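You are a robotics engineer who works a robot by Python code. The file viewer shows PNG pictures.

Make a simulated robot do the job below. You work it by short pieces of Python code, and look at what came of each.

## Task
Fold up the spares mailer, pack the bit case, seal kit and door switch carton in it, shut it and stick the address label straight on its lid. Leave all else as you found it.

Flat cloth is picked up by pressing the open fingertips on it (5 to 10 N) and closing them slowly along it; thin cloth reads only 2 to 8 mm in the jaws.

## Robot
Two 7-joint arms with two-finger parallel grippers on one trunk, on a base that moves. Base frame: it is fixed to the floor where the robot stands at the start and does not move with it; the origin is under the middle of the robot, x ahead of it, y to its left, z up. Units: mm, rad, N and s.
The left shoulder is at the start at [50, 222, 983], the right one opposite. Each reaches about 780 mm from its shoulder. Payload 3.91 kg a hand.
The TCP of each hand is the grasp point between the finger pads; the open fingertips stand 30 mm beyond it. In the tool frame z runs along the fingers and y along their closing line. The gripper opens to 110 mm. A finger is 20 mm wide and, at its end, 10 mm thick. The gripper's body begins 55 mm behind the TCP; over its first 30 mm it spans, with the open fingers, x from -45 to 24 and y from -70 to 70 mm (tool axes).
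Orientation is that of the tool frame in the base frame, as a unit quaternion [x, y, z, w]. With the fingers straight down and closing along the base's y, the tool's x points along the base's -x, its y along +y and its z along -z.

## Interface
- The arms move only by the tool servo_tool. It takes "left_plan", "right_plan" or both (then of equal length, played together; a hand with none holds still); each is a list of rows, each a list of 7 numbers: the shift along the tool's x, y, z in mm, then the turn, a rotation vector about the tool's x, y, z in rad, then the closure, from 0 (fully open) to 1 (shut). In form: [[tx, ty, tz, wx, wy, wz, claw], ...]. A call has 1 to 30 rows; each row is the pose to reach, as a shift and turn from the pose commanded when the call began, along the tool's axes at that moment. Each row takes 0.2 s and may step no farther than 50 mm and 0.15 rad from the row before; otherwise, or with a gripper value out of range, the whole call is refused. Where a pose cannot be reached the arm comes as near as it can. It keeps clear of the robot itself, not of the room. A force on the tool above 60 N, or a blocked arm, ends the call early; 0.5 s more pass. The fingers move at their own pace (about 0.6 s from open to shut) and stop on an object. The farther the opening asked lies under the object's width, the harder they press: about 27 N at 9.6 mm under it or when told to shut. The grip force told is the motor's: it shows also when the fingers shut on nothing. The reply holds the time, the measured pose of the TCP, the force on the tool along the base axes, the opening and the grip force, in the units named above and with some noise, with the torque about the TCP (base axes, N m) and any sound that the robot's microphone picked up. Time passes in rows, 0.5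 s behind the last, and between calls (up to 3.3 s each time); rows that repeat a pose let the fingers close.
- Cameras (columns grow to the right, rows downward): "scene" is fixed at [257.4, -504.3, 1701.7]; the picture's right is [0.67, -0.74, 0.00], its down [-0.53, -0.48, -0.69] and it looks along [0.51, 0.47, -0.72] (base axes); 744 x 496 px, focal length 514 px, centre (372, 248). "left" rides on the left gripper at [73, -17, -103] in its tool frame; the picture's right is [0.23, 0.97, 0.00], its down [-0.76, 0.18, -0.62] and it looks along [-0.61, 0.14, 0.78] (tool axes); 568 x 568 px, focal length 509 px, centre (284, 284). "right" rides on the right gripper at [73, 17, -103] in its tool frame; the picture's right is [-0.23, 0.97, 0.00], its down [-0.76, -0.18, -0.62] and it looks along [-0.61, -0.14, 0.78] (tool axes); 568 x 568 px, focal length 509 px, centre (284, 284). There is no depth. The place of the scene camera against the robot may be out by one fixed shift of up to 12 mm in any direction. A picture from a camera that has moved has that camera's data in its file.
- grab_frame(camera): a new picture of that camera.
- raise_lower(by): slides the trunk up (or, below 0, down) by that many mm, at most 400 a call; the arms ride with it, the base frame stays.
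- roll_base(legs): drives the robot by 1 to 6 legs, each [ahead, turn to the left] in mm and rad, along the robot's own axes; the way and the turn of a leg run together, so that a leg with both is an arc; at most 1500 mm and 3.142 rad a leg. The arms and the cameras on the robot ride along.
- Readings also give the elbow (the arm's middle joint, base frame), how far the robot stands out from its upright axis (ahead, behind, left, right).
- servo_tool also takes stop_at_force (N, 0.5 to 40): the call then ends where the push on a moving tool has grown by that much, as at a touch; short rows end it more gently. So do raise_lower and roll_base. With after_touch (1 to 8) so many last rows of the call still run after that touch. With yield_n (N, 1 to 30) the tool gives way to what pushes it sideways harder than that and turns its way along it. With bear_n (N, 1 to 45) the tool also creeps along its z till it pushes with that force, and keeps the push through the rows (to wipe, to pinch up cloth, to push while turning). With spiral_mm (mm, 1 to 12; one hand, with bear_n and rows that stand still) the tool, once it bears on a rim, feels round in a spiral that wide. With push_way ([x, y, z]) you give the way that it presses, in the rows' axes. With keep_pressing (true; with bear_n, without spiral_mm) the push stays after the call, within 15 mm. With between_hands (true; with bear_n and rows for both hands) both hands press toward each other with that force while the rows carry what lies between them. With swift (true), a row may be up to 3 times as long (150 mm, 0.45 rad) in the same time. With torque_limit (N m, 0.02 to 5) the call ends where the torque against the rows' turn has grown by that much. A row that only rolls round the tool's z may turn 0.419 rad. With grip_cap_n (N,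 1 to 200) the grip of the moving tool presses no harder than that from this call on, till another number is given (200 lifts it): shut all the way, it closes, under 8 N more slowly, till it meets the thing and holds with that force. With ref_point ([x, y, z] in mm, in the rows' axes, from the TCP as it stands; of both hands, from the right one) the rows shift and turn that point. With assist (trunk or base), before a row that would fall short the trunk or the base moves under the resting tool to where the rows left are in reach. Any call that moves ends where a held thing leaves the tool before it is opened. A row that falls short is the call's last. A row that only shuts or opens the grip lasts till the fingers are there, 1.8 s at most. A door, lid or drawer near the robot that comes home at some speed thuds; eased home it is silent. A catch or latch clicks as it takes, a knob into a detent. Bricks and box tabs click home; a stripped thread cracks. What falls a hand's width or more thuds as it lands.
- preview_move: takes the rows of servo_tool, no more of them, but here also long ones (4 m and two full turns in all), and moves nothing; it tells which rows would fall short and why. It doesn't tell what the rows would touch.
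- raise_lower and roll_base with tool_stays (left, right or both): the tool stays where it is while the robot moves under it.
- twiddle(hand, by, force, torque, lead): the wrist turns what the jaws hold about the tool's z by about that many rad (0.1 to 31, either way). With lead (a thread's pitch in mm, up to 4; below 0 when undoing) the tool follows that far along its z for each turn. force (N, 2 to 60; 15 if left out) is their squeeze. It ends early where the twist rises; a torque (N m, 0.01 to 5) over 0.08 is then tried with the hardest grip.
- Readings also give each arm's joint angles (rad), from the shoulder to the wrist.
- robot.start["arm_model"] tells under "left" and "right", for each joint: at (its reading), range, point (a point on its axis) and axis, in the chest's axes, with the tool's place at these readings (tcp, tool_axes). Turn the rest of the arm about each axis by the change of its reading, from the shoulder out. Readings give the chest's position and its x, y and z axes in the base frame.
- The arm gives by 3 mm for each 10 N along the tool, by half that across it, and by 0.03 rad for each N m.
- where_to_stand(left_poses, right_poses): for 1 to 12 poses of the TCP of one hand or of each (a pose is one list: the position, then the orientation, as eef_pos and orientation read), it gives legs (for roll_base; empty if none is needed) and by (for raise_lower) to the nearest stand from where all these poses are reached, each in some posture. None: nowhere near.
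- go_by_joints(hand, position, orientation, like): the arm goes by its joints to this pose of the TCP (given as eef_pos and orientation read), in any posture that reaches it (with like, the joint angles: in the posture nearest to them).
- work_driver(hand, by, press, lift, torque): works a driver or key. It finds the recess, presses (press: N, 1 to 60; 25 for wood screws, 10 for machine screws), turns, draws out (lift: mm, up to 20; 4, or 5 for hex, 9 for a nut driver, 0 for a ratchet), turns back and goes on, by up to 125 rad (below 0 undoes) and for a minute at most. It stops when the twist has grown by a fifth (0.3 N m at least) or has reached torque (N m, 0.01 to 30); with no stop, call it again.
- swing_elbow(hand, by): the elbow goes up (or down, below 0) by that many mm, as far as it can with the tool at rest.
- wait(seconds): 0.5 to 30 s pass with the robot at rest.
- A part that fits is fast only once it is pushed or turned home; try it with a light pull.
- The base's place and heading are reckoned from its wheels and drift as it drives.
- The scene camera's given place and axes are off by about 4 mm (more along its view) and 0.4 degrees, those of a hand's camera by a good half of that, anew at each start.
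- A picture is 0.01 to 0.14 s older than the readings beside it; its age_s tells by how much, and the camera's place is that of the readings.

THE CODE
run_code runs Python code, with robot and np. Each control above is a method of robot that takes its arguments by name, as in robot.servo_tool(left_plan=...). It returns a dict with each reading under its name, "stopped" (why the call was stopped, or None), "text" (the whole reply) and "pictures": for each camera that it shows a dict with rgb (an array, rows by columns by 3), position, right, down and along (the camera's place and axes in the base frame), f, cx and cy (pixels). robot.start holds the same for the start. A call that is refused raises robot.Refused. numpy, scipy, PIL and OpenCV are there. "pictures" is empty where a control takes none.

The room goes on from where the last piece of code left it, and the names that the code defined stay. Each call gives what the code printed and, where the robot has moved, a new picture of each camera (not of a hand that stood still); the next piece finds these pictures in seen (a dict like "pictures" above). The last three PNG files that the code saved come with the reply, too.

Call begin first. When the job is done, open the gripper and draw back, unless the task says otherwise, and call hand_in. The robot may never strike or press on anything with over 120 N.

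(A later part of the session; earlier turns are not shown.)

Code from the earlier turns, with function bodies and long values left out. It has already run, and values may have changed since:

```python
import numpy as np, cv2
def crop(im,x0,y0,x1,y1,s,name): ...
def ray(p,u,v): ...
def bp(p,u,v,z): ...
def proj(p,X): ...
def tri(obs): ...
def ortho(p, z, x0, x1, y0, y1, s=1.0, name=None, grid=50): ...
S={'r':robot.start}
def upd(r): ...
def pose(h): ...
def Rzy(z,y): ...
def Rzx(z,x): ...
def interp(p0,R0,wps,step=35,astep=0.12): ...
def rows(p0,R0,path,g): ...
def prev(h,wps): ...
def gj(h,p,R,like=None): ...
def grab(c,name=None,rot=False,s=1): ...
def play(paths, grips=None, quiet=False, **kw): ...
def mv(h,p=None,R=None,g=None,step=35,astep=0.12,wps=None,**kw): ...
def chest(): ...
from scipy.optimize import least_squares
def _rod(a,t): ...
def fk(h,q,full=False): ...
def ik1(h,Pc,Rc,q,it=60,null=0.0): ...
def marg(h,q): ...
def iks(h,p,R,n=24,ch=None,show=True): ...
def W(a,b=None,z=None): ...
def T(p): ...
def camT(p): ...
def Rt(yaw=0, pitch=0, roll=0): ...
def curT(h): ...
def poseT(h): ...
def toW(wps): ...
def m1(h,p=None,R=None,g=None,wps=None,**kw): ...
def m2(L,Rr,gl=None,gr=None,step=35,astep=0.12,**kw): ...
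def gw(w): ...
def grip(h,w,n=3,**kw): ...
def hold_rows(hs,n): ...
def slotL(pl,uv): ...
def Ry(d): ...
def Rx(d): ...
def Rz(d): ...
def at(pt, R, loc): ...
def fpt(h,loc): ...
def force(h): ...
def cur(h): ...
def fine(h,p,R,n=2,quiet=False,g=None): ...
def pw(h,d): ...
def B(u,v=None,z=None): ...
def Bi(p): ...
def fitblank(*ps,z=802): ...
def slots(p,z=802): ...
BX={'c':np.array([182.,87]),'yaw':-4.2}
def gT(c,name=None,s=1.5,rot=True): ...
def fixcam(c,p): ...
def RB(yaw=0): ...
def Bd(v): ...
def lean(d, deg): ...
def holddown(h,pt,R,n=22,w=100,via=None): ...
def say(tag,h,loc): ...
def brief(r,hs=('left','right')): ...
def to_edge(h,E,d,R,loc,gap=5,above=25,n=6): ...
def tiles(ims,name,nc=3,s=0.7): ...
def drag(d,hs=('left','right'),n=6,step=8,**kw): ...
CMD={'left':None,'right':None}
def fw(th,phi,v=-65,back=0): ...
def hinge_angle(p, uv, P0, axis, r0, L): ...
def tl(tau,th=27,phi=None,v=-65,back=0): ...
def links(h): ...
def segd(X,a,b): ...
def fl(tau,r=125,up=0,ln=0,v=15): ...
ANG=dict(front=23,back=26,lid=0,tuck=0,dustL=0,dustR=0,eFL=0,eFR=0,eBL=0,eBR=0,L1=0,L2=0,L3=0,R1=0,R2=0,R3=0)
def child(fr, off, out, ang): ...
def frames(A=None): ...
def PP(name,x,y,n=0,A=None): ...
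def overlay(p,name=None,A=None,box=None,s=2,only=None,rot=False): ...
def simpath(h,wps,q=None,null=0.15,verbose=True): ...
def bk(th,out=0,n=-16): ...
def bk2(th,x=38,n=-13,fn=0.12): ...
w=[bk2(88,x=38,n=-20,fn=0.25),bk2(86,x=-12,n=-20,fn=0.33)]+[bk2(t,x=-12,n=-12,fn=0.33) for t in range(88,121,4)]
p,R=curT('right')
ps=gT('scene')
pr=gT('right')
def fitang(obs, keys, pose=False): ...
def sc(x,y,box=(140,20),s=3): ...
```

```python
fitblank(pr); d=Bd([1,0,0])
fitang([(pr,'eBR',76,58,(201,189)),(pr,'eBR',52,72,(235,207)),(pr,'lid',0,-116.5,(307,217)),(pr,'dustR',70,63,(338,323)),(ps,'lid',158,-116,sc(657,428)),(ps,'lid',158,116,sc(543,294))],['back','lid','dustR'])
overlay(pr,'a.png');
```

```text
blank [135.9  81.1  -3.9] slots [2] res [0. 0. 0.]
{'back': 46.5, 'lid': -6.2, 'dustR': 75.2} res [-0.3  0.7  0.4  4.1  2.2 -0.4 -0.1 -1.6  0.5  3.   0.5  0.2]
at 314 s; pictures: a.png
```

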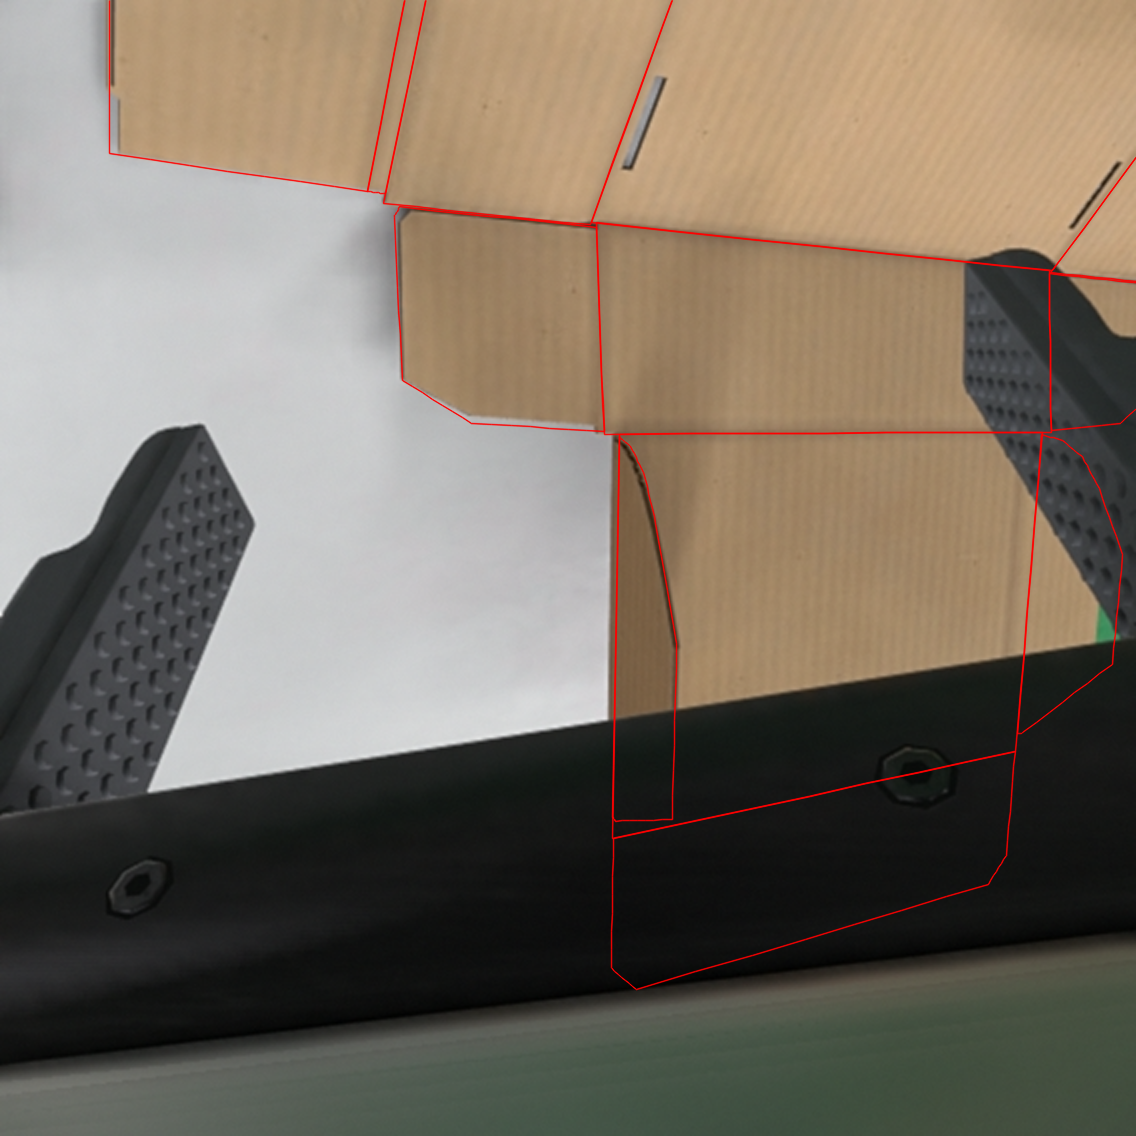

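```python
p,R=curT('left'); m1('left',p+[0,0,12],quiet=True)
holddown('left',B(35,55,802),lean(Bd([0,-1,0]),8)*RB(-90),w=60)
WR=40
def fw(th,v=-65,back=0,w=WR):
    if th<=85:
        p,R=at(PP('front',76,v,-1,{'front':th}),lean(d,min(25,85-th))*RB(90),[0,w/2,13])
    else:
        p,R=at(PP('front',59,v,-1,{'front':th}),RB(90),[0,w/2,30])
    return p-d*back,R
p,R=fw(23,back=15)
m1('right',wps=[(p+[0,0,110],R),(p+[0,0,25],R)],g=gw(WR),step=25,quiet=True); fine('right',p+[0,0,4],R,n=1)
for t0,th in((25,60),(60,90),(90,130)):
    wps=[fw(t) for t in np.arange(t0,th+1,5)]; m1('right',wps=wps+[wps[-1]]*6,step=8,quiet=True)
    F=Bd(force('right')) if 0 else Rz(-BX['yaw']).apply(force('right')); t=np.radians(th)
    print(th,'F',F,'M',round(-(F[0]*np.sin(t)+F[2]*np.cos(t))*(0.076 if th<86 else 0.059),3))
pr1=gT('right'); overlay(pr1,'a.png',A={'front':130},s=1.5)
m1('right',wps=[fw(t,back=3) for t in range(120,49,-10)],step=12,quiet=True); upd(robot.wait(seconds=2))
pr=gT('right'); overlay(pr,'b.png',A={'front':80},s=1.5);
```

```text
left p [175.1 137.3 834. ] tipB [ 35.3  54.8 804.3] z [-0.01, -0.13, -0.99] y [1.0, -0.06, -0.0] F [-4.6  2.3 21.4] w 59.8 g 0.1 q [1.7, 0.4, -2.1, 1.6, 1.7, -1.0, -0.5]
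right p [-21.1  26.1 855.8] tipB [-140.2  -65.5  828.6] z [0.42, -0.03, -0.91] y [-0.9, 0.06, -0.42] F [-0.5  0.2  0.6] w 39.8 g 0.0 q [1.5, 0.1, -2.0, 2.4, 0.9, -1.6, 0.9]
60 F [-3.7 -0.2 -0.8] M 0.271
90 F [-3.1 -0.2  0.9] M 0.184
130 F [-2.6  1.9  3.3] M 0.245
at 339 s; pictures: scene, right, left, a.png, b.png
```

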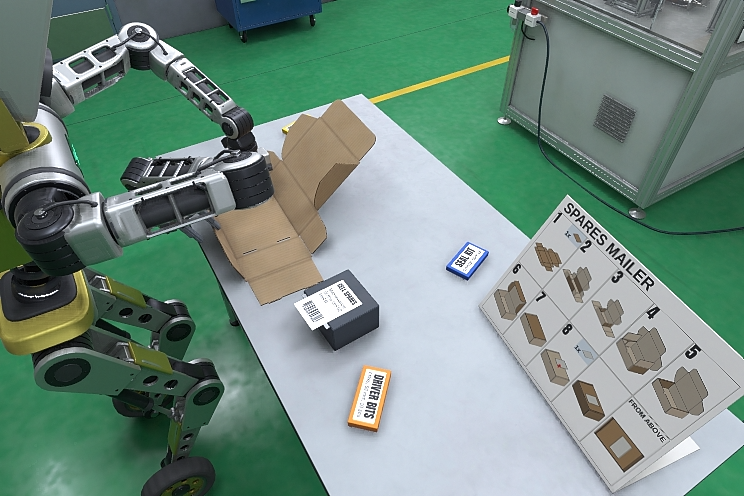

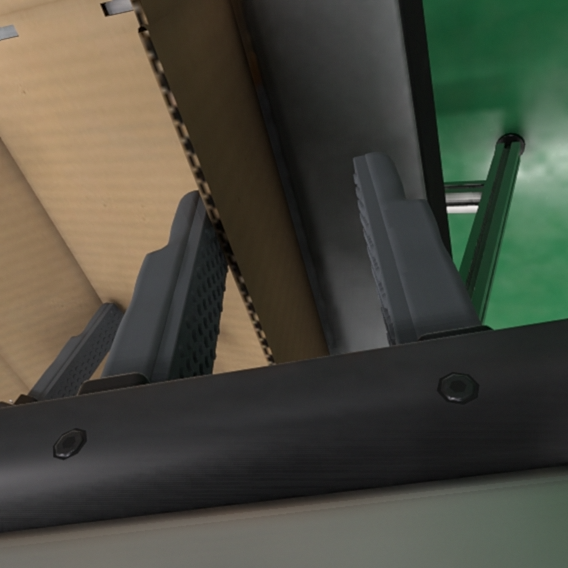

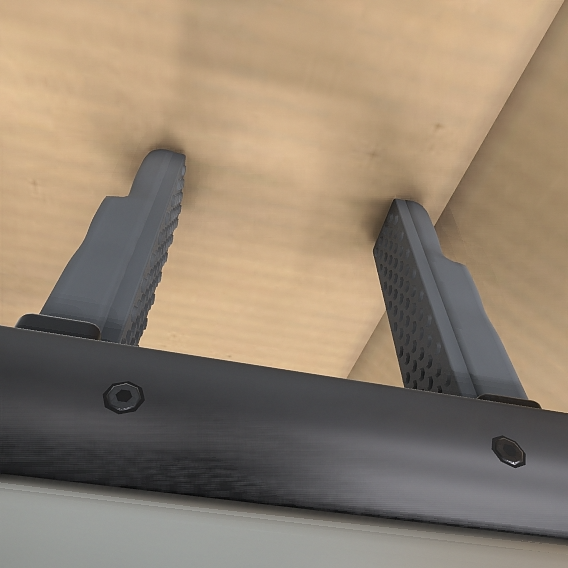

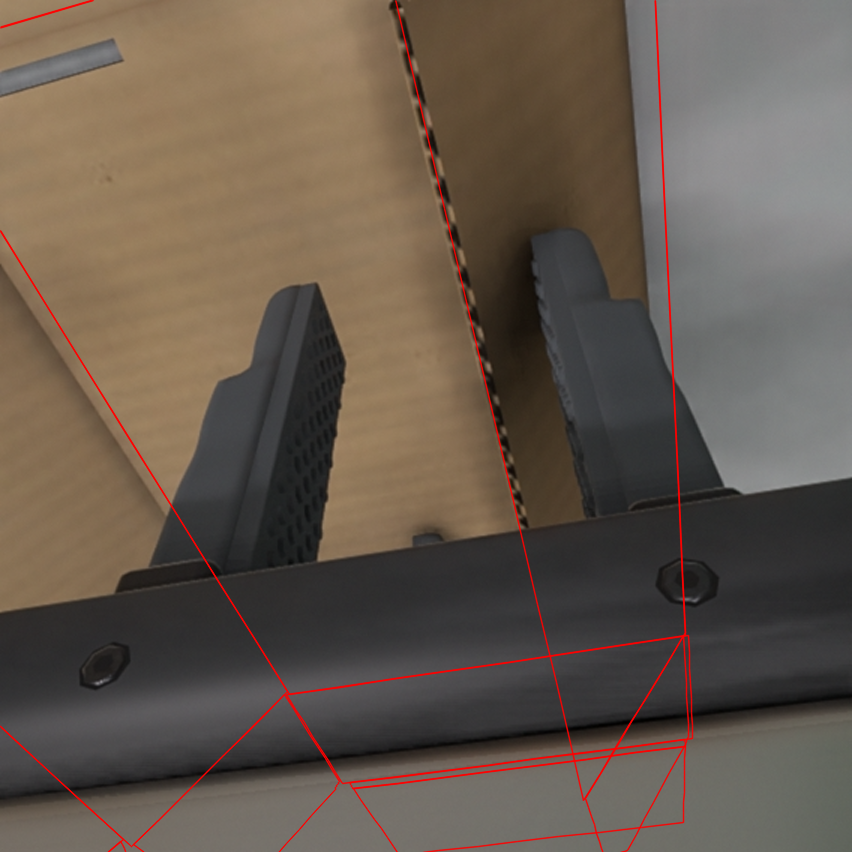

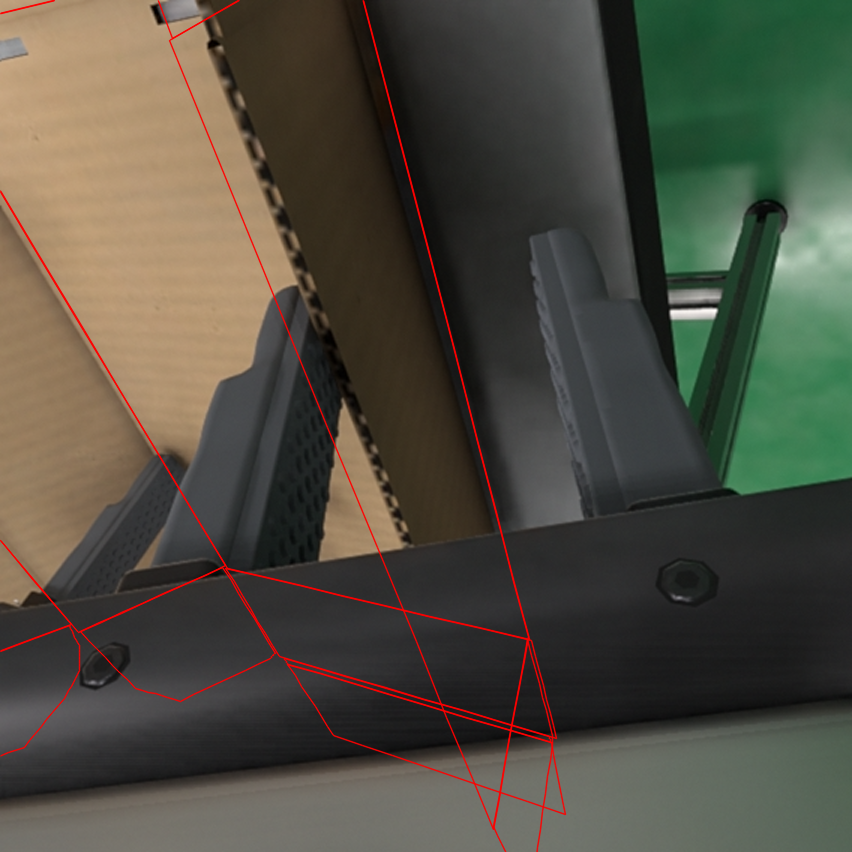

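```python
print(force('right'))
m1('right',wps=[at(B(-100,-65,885),lean(d,15)*RB(90),[0,0,30]),at(B(-70,-120,930),RB(90),[0,0,30])],step=15,g=gw(80),quiet=True); upd(robot.wait(seconds=1));CMD['right']=None
pr=gT('right');fitblank(pr); overlay(pr,'b.png',A={'front':73},s=1.5);
```

```text
[-0.  -0.5  1.4]
blank [139.2  83.6  -3.2] slots [2, 3] res [ 0.4  0.  -0.  -0.4 -0.  -0. ]
at 342 s; pictures: scene, right, b.png
```

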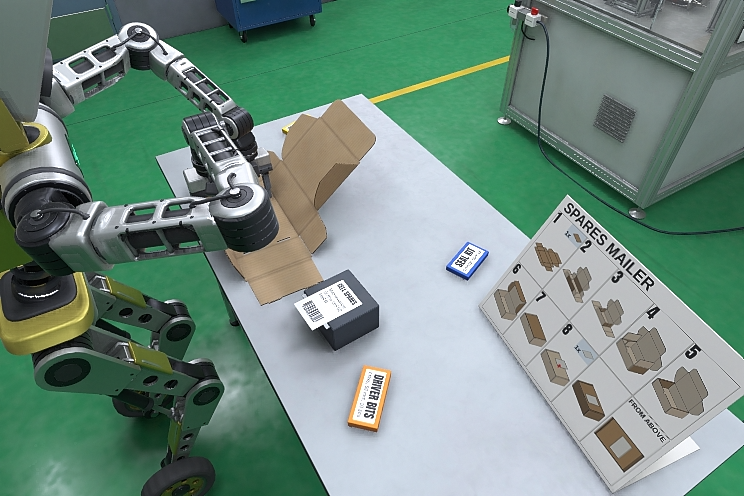

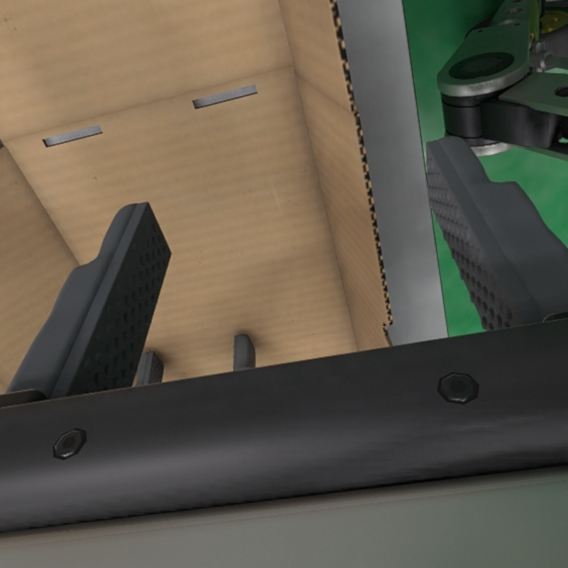

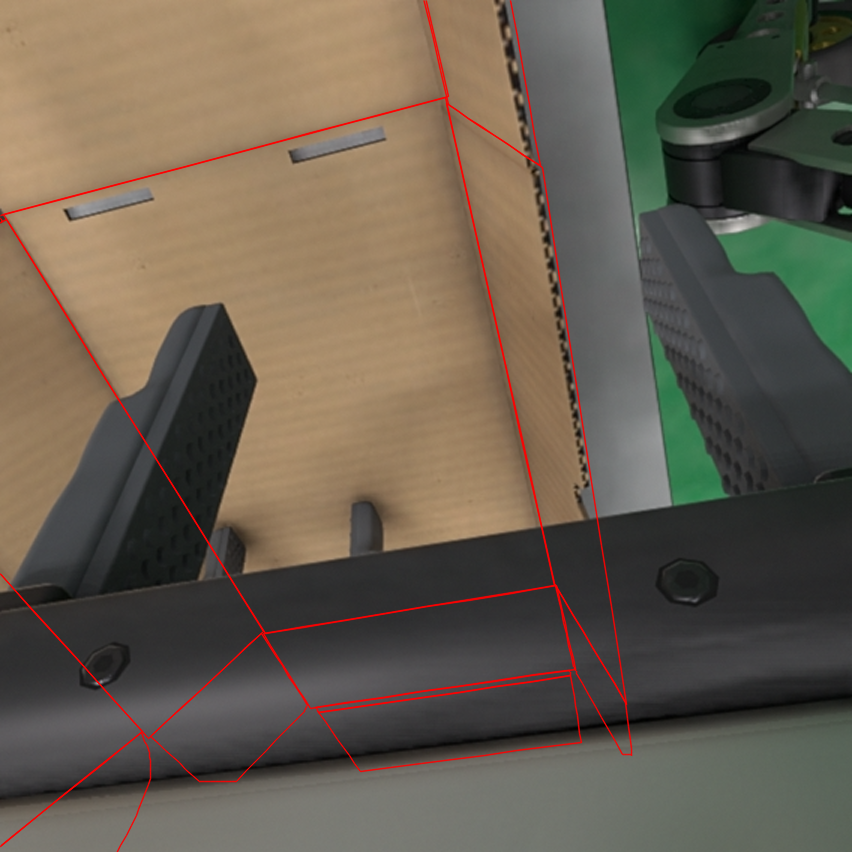

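```python
ANG['front']=75; d=Bd([1,0,0])
p,R=curT('left'); m1('left',wps=[(p+[0,0,40],R),(B(0,150,950),RB(-90))],quiet=True,g=gw(108))
holddown('left',B(0,238,802),lean(Bd([0,-1,0]),15)*RB(-90),w=108,n=26)
def bk3(th,v=-90,n=-13,y=32):
    s=np.clip((th-60)/50,0,1); f=np.array([-0.1,0.95,-0.3])*(1-s)+np.array([-0.12,0.85,-0.5])*s
    return at(PP('lid',y,v,n,{'back':th,'lid':0}),Rzx(Bd(f),Bd([-1,0,0])),[0,0,30])
p,R=bk3(44,v=-150,n=-24)
w=[(B(40,-230,1000),lean(Bd([0,1,0]),35)*RB(45)),(p+[-20,-20,110],R),(p,R),bk3(44,n=-24)]
simpath('right',w); simpath('right',w+[bk3(t) for t in range(50,156,10)])
m1('right',wps=w[:3],g=gw(0),step=25); print(links('right'))
```

```text
left p [151.9 328.8 833.4] tipB [ -0.9 237.6 804.5] z [-0.01, -0.26, -0.96] y [1.0, -0.05, 0.0] F [-5.2  2.7 25.9] w 107.7 g 0.0 q [1.7, 1.0, -2.1, 1.7, 1.8, -1.0, -1.1]
sim right err 0.4 margin 0.27 [1.06, 0.27, -0.85, 0.45, 2.15, -1.47, -0.17] elbowB [ -80.9 -323.8 1000.2]
sim right err 0.4 margin 0.27 [0.68, 0.84, -0.91, 1.8, 1.92, -1.03, 0.5] elbowB [-188.9 -477.3  974.1]
right p [ 303.3 -103.9  865.9] tipB [ 171.5 -149.5  856.8] z [-0.04, 0.95, -0.3] y [0.02, 0.3, 0.95] F [-0.5 -0.7  0. ] w 0.0 g 21.4 q [1.1, 0.4, -1.1, 0.4, 2.4, -1.5, -0.3]
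[array([-346. , -277.3, 1132. ]), array([ -81.3, -350.1, 1015.1]), array([ 192.6, -358. ,  924.5]), array([ 174.1, -177.8,  867. ])]
at 353 s; pictures: scene, right, left
```

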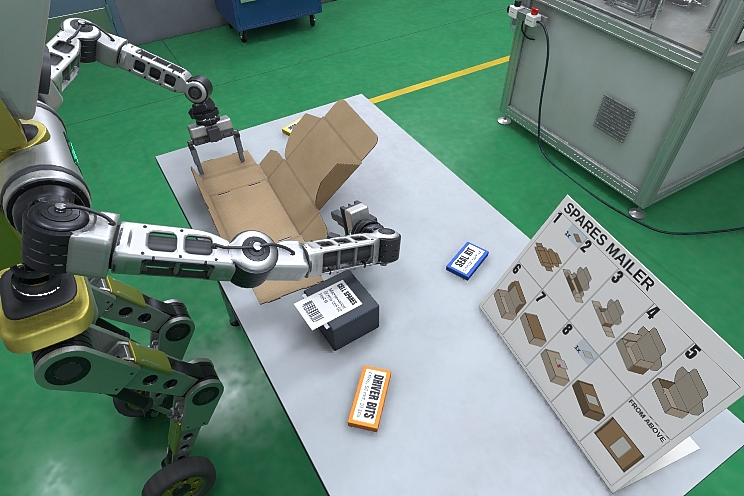

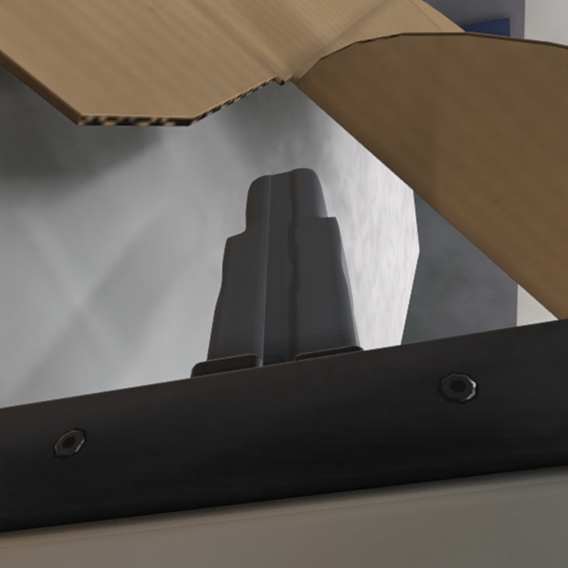

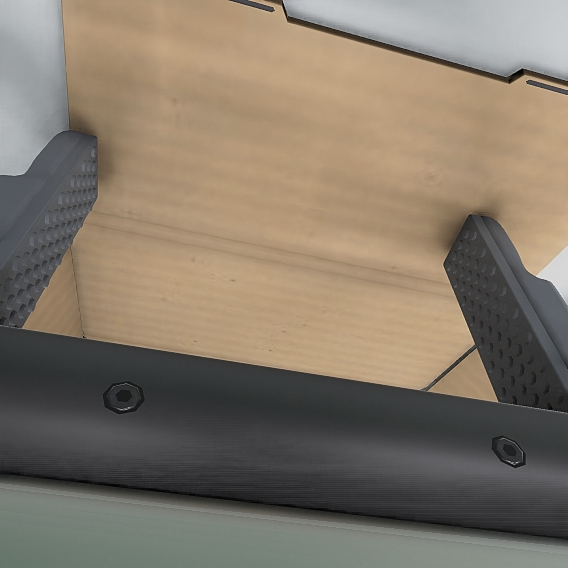

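```python
m1('right',wps=[bk3(46,v=-135,n=-22),bk3(46,n=-22)],step=8,quiet=True)
w=[bk3(t) for t in range(48,111,4)]
m1('right',wps=w+[w[-1]]*3,step=8,astep=0.06)
overlay(gT('scene'),'a.png',A={'back':108,'lid':3},box=(140,20,440,330),s=3);
```

```text
right p [195.7 -34.6 920.9] tipB [ 59.6 -89.1 905.9] z [-0.07, 0.86, -0.5] y [0.02, 0.5, 0.86] F [ 2.3  0.8 -0.7] w 0.0 g 21.5 q [1.1, 0.8, -1.3, 1.6, 2.2, -1.0, 0.4]
at 359 s; pictures: scene, right, a.png
```

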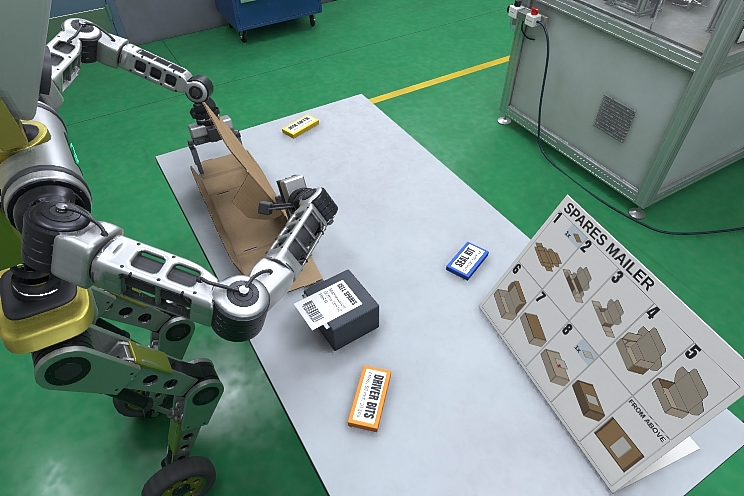

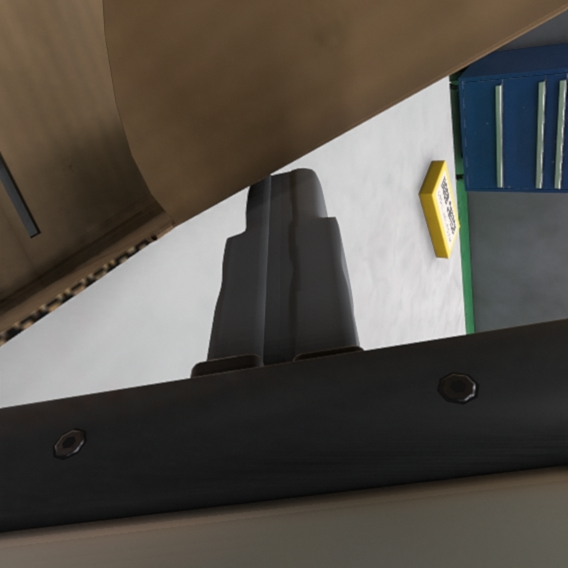

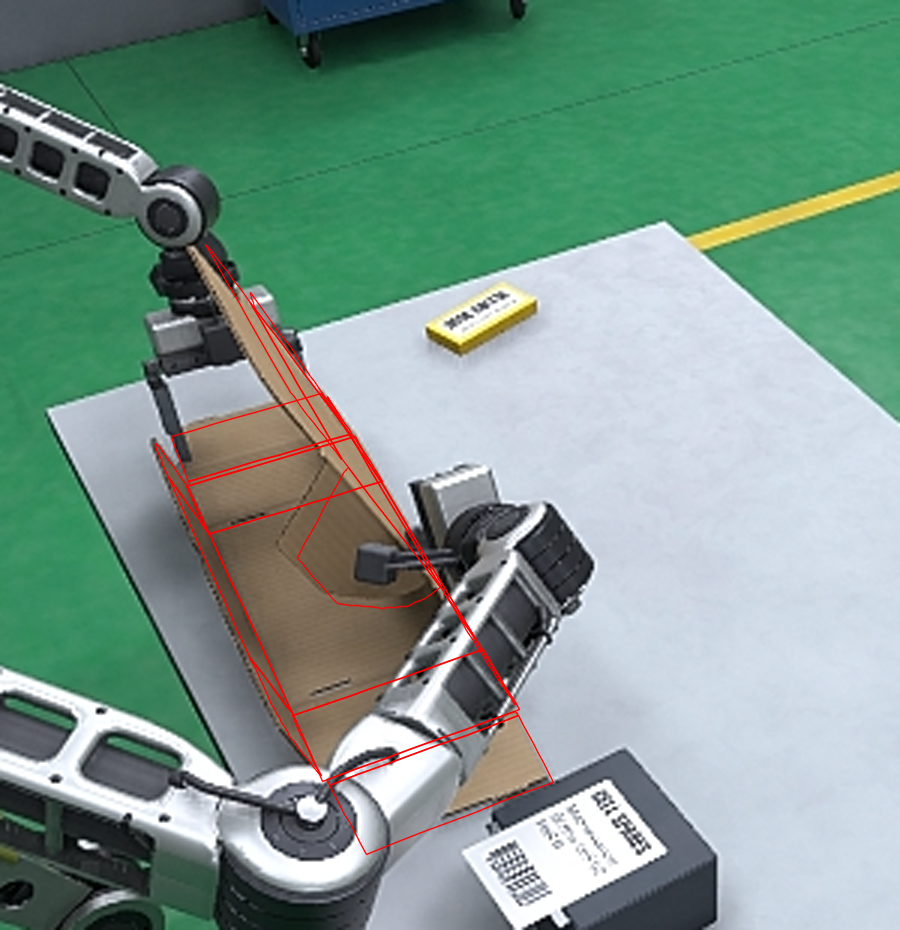

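```python
def rotB(deg,about):
    P=B(about[0],about[1],0)[:2]; BX['c']=P+Rz(deg).apply(np.r_[BX['c']-P,0])[:2]; BX['yaw']+=deg
rotB(-1.3,(0,238))
w=[bk3(t,y=27) for t in range(112,157,4)]
m1('right',wps=w+[w[-1]]*6,step=8,astep=0.06)
overlay(gT('scene'),'a.png',A={'back':154,'lid':4},box=(120,100,380,330),s=4); overlay(gT('right'),'b.png',A={'back':154,'lid':4},s=1.5);
```

```text
right p [124.  -31.1 877.1] tipB [ -3.7 -89.5 862.3] z [-0.03, 0.87, -0.49] y [0.04, 0.5, 0.87] F [ 9.2 -0.  14.6] w 0.0 g 21.4 q [1.0, 1.0, -1.3, 1.8, 2.2, -0.8, 0.4]
at 363 s; pictures: scene, right, a.png, b.png
```

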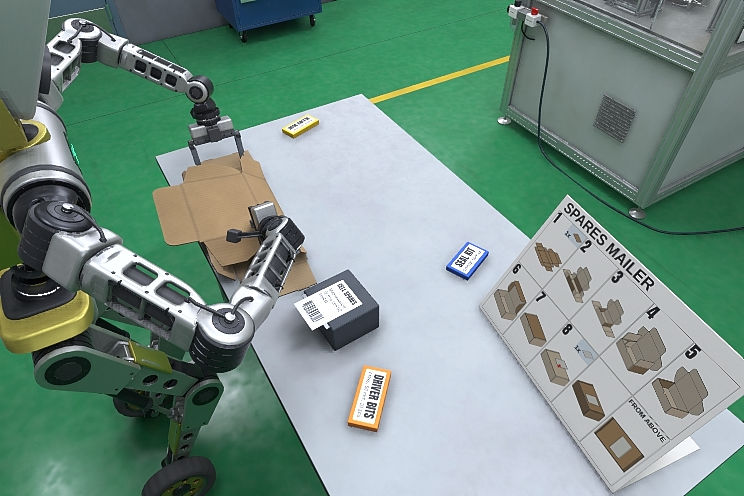

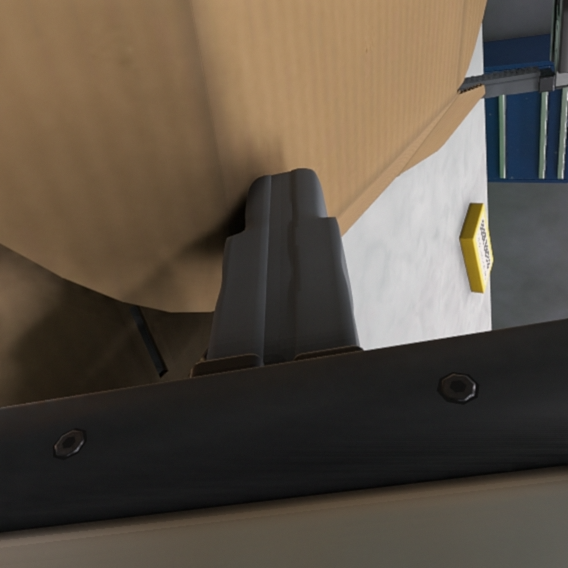

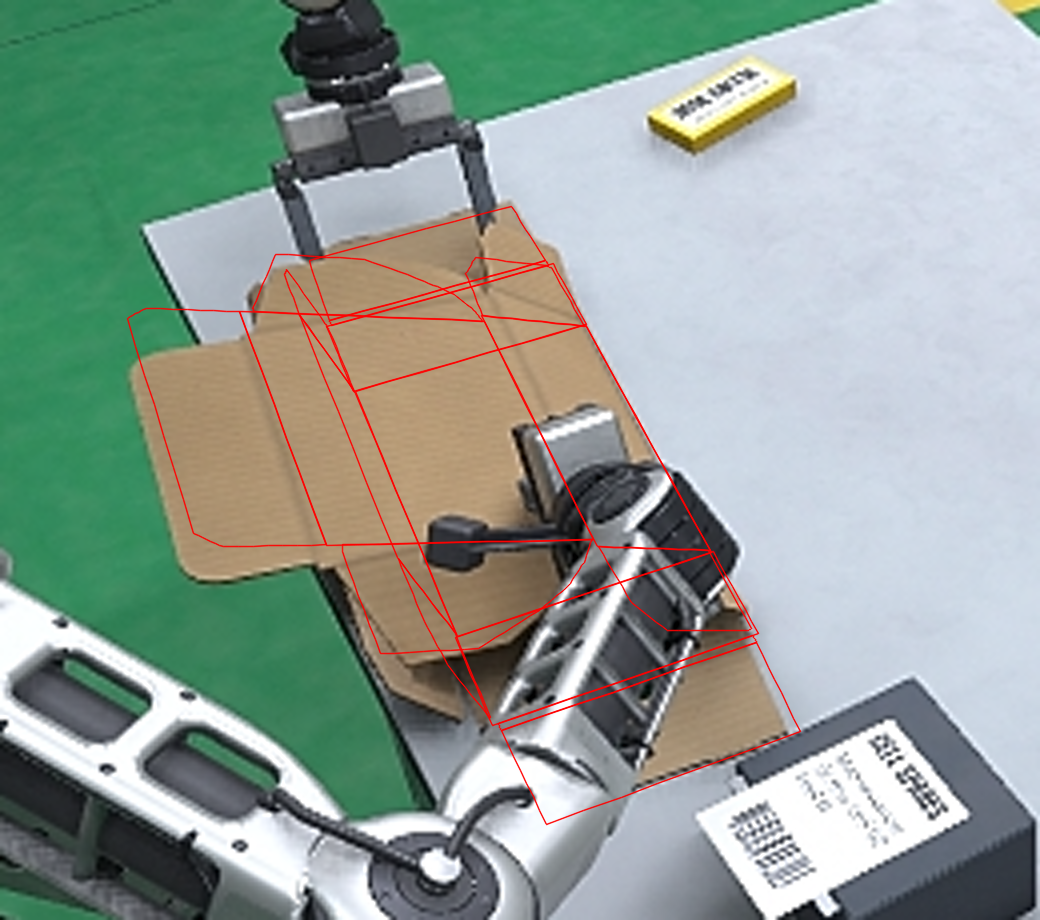

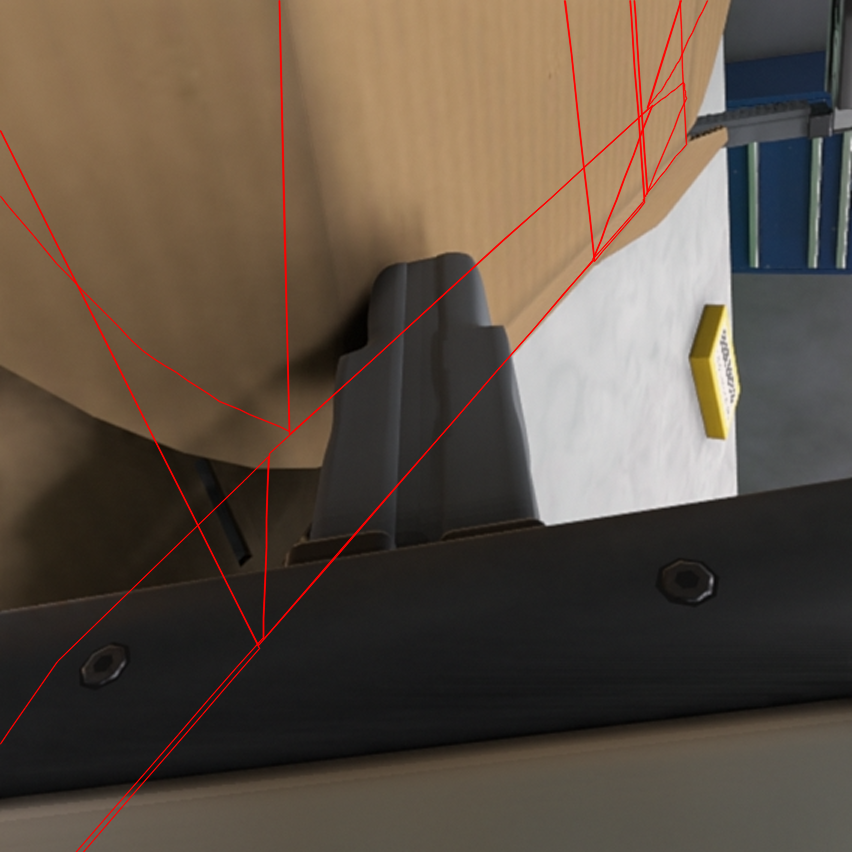

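```python
ps140=gT('scene')
w=[bk3(t,y=27) for t in range(150,69,-8)]
m1('right',wps=w,step=14,astep=0.1)
p,R=curT('right')
m1('right',wps=[(p+Bd([10,-90,30]),R),(B(0,-260,1010),lean(Bd([0.2,1,0]),25)*RB(45))],step=25,quiet=True)
grip('right',110,quiet=True);upd(robot.wait(seconds=1));CMD['right']=None
pr=gT('right');fitblank(pr);ps=gT('scene');ANG['back']=80;ANG['lid']=0
overlay(ps,'a.png',box=(140,20,440,330),s=3); overlay(pr,'b.png',s=1.5);
```

```text
right p [253.8 -43.4 902.6] tipB [126.6 -89.5 892.3] z [-0.03, 0.94, -0.34] y [0.02, 0.34, 0.94] F [ 0.1 -0.1 -0.3] w 0.0 g 21.4 q [1.0, 0.6, -1.1, 1.2, 2.4, -1.1, 0.1]
no slots
at 374 s; pictures: scene, right, a.png, b.png
```

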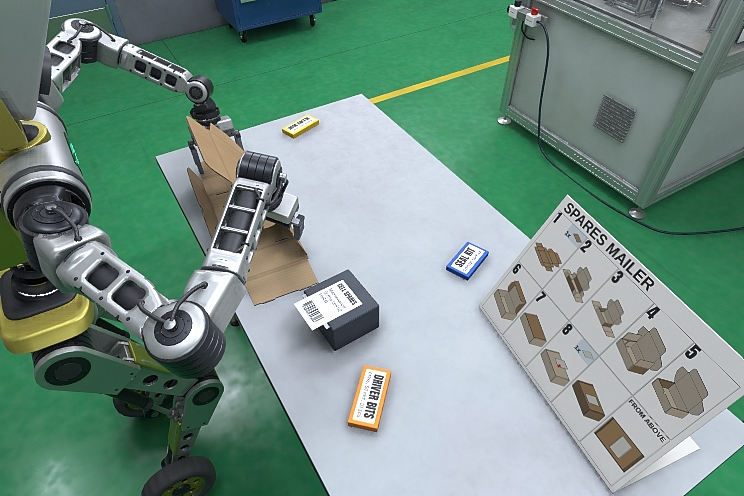

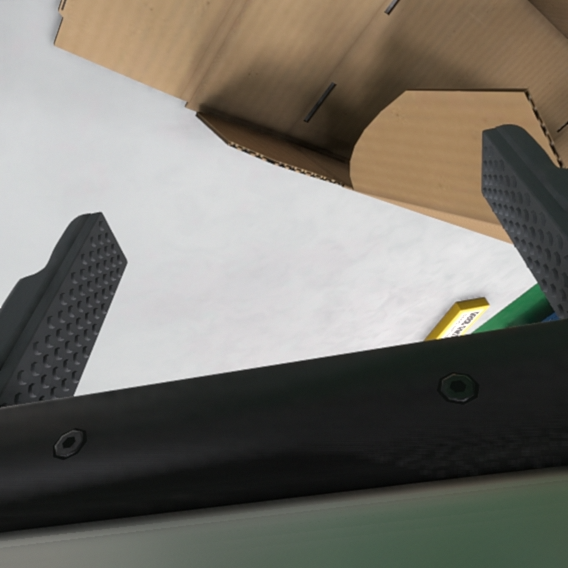

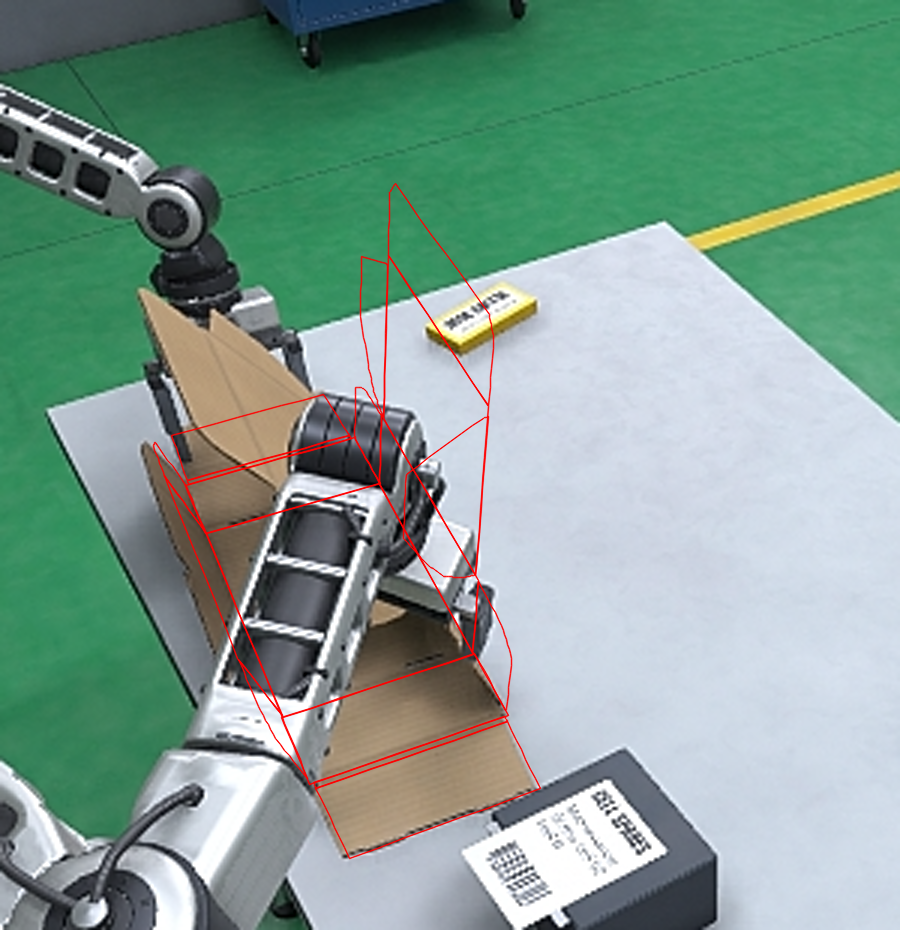

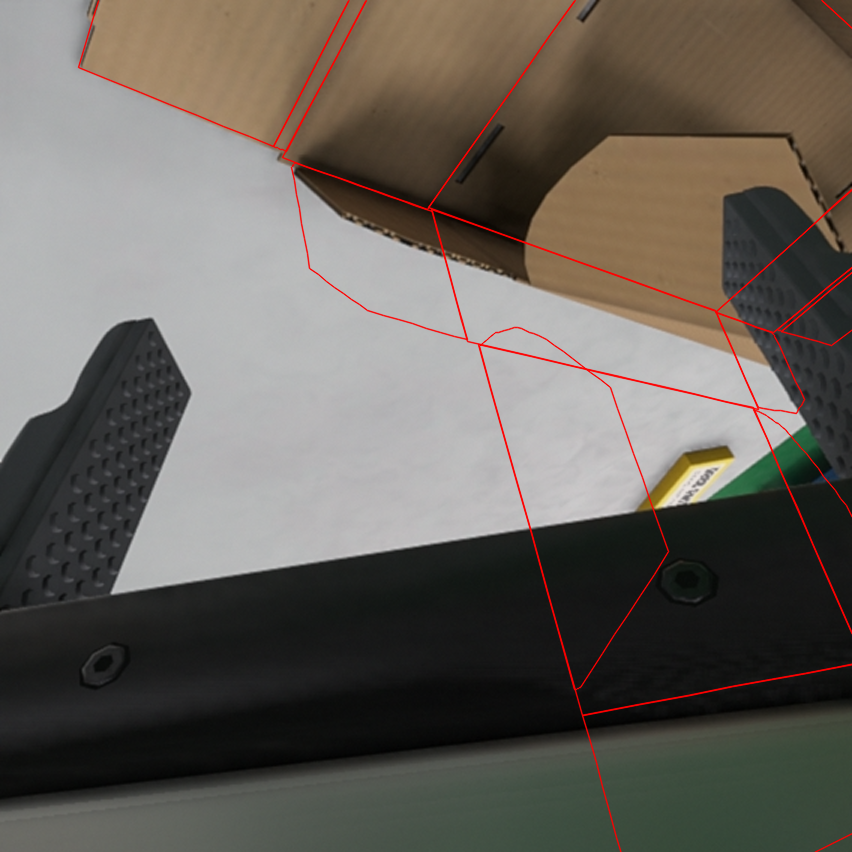

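```python
ANG.update(back=112,lid=10,front=68)
fitang([(pr,'eBR',76,58,(229,144)),(pr,'lid',0,-116.5,(353,188)),(pr,'dustR',70,63,(406,91)),(pr,'dustR',70,121,(527,90)),(ps,'tuck',65,110,sc(140,291)),(ps,'dustL',70,121,sc(212,310))],['back','lid','dustR','eBR','dustL'])
overlay(ps,'a.png',box=(140,20,440,330),s=3); overlay(pr,'b.png',s=1.5);
RR=Rzx(Bd([0.38,0.9,-0.2]),Bd([-1,0,0]))
def bk4(th,v=-92,n=13): return at(PP('lid',172,v,n,{'back':th,'lid':0}),RR,[0,0,30])
w=[bk4(122,v=-170,n=30),bk4(122,n=30)]+[bk4(t) for t in range(120,54,-10)]
simpath('right',w[:2]);simpath('right',w); prev('right',toW(w))
```

```text
{'back': 106.8, 'lid': 15.3, 'dustR': 50.0, 'eBR': -0.7, 'dustL': 8.4} res [-2.3 -0.9 -2.9  1.4  1.7 -8.1 -4.8  1.2  6.5 -4.4  2.8  2.5]
sim right err 130.3 margin 0.00 [1.68, 1.33, -2.2, 2.51, 2.4, 0.25, 0.27] elbowB [-221.8 -560.3 1128.6]
sim right err 130.3 margin 0.00 [1.07, 0.8, -1.05, 1.55, 2.15, -0.56, 0.54] elbowB [-117.5 -466.1 1034.8]
right hand would fall short: row 1, 2, 3 (row 1: joint 4, 5 at its end (1 is at the shoulder); short by 5.0 mm and 0.052 rad; another posture of the arm reaches the last pose; with assist the robot looks for a place from which the rows are in reach)
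at 374 s; pictures: scene, a.png, b.png
```

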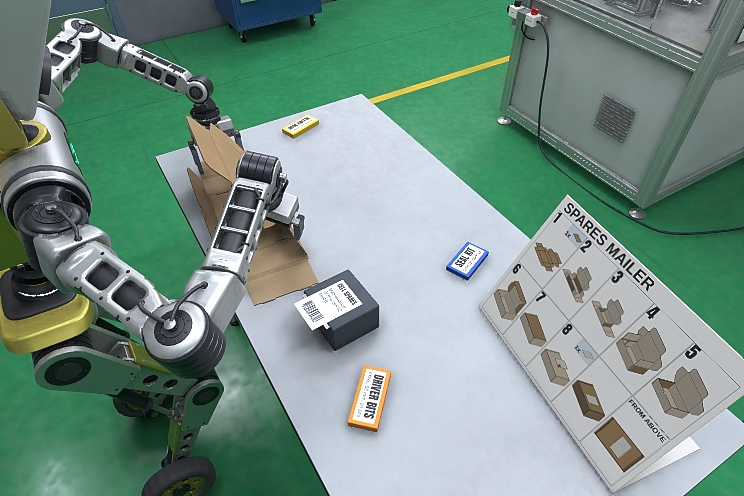

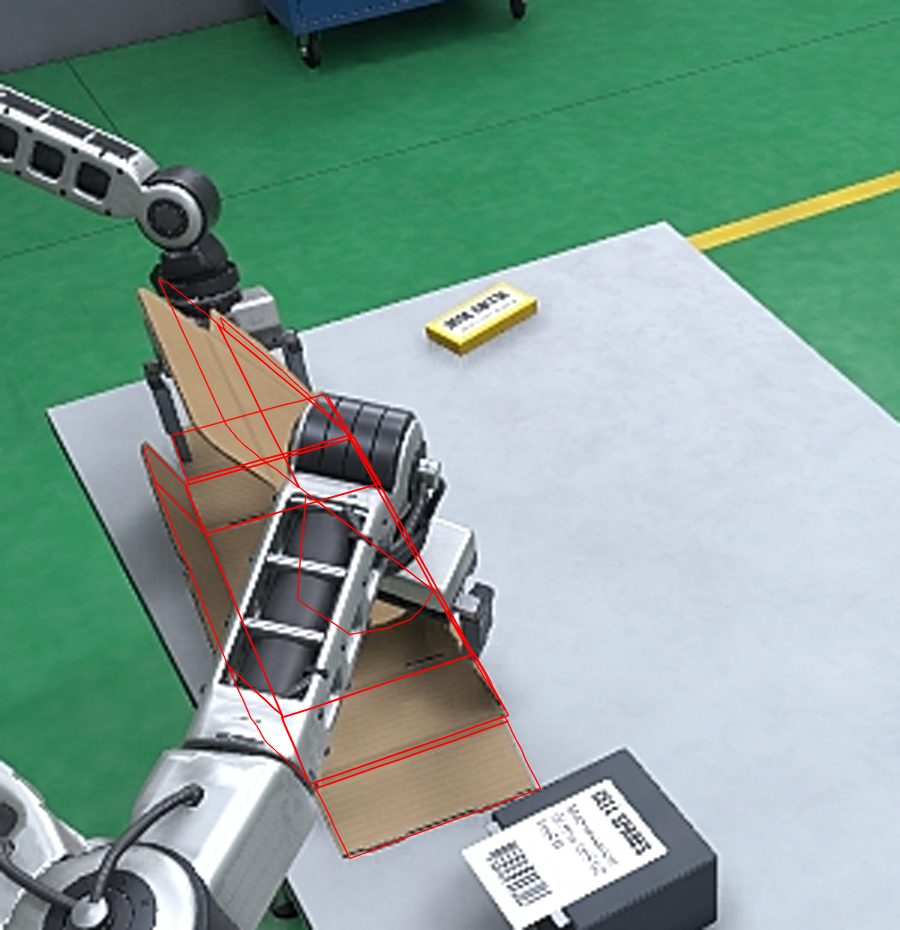

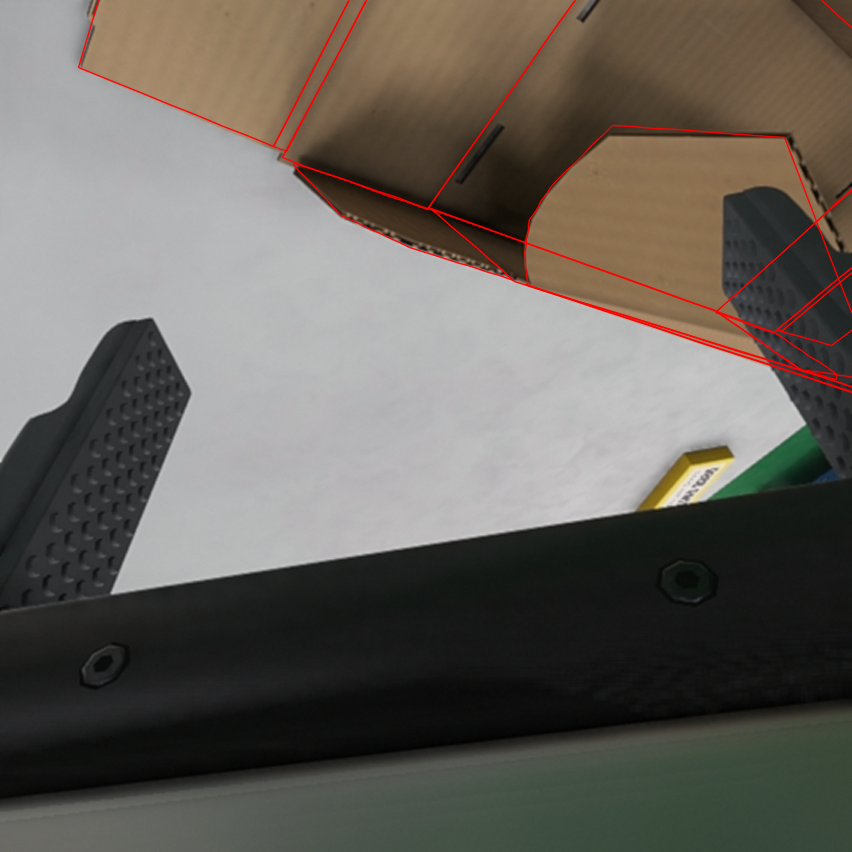

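```python
ANG.update(back=107,lid=18,dustR=52,dustL=0,eBR=0,tuck=2)
def dpose(back,lid,dust,y=74,x=54,k='R',up=0,tilt=0):
    o,ex,ey,n=frames({'back':back,'lid':lid,'dust'+k:dust})['dust'+k]; t=np.radians(tilt)
    R=Rzx(Bd(-ey*np.cos(t)-ex*np.sin(t)),Bd(ex))
    return at(B(o+ex*x+ey*y)+[0,0,up],R,[0,0,30])
w=[dpose(107,18,52,y=175,x=75),dpose(107,18,52,y=160),dpose(107,18,52),dpose(90,8,20),dpose(62,12,0),dpose(85,-10,-25),dpose(86,-32,-10)]
for i in range(len(w)): simpath('right',w[:i+1])
prev('right',toW(w))
```

```text
sim right err 104.2 margin 0.00 [1.92, 0.61, -1.64, 2.51, 1.3, -1.71, 1.49] elbowB [ -79.9 -416.2 1216.5]
sim right err 104.2 margin 0.00 [2.0, 0.57, -1.76, 2.51, 1.27, -1.6, 1.46] elbowB [ -82.2 -406.  1236.4]
sim right err 104.2 margin 0.00 [1.84, 0.58, -2.01, 2.46, 0.93, -1.47, 1.4] elbowB [ -69.4 -408.7 1192.9]
sim right err 104.2 margin 0.00 [1.89, 0.67, -1.84, 1.89, 1.65, -1.39, 0.06] elbowB [ -85.  -433.1 1202.4]
sim right err 104.2 margin 0.00 [1.73, 0.32, -1.84, 0.92, 2.0, -1.71, -0.9] elbowB [ -41.3 -332.1 1170.6]
sim right err 104.2 margin 0.00 [1.75, 0.34, -1.86, 1.01, 2.01, -1.67, -1.29] elbowB [ -43.8 -339.9 1177.6]
sim right err 104.2 margin 0.00 [1.62, 0.1, -1.9, 0.43, 2.15, -1.96, -1.3] elbowB [ -35.2 -267.8 1139.8]
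right hand would fall short: row 1, 2, 3, 7 (row 1: joint 4 at its end (1 is at the shoulder); short by 70.0 mm and 0.314 rad; no clear posture reaches the last pose from here; it does with the base 100.0 mm ahead and 0.0 to the left; it does with the tool turned by [-0.122, -0.506, -0.052] rad about the base axes; with assist the robot looks for a place from which the rows are in reach)
at 374 s; pictures: scene
```

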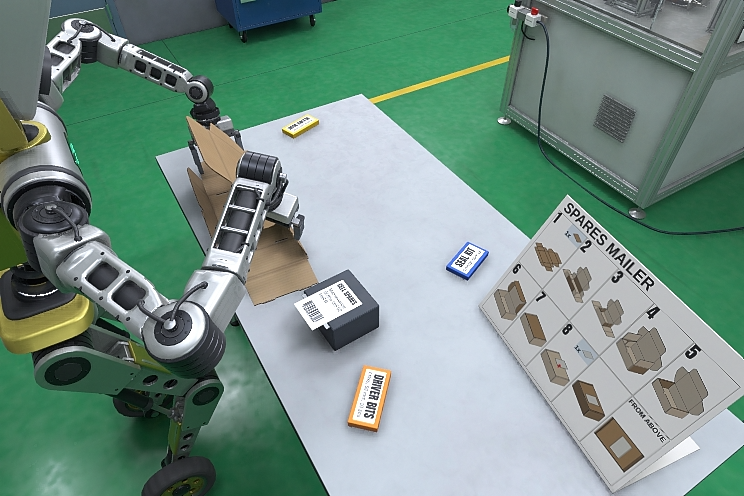

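```python
def rim(back,lid,dust,gap=14,out=0,y=88):
    F=frames({'back':back,'lid':lid,'dustR':dust}); o,ex,ey,n=F['dustR']; nl=F['lid'][3]
    s=np.clip((back+lid-70)/50,0,1); f=np.array([0.25,0.88,-0.4])*(1-s)+np.array([-0.15,0.9,-0.35])*s
    return at(B(o+ex*70+ey*y+nl*gap+[0,-out,0]),Rzx(Bd(f),Bd([-1,0,0.3])),[0,0,5])
w=[rim(107,18,52,gap=34,out=60),rim(107,18,52,gap=30)]
w2=[rim(107,18,52)]+[rim(b,np.interp(b,[66,95,107],[8,8,18]),np.interp(b,[66,95,107],[38,38,52])) for b in range(103,65,-4)]
simpath('right',w);simpath('right',w+w2); print([Bi(p) for p,R in w]); prev('right',toW(w+w2[-1:]))
m1('right',wps=w[:1],g=gw(0),step=20)
```

```text
sim right err 0.0 margin 0.29 [0.63, 1.18, -1.06, 2.01, 2.37, -0.84, 0.39] elbowB [-225.2 -543.6 1032.1]
sim right err 0.0 margin 0.29 [0.69, 1.01, -0.73, 1.85, 1.99, -0.84, 0.86] elbowB [-192.2 -517.6 1011. ]
[array([ -64.5, -224.2,  896.9]), array([ -61.2, -164.2,  899.2])]
every row is in reach
right p [  50.7 -135.1  895.1] tipB [ -70.2 -197.2  884.4] z [-0.08, 0.93, -0.36] y [0.3, 0.36, 0.88] F [-0.4  0.3 -1. ] w 0.1 g 19.8 q [0.8, 1.4, -1.3, 2.0, 2.6, -0.9, 0.1]
at 377 s; pictures: scene, right
```

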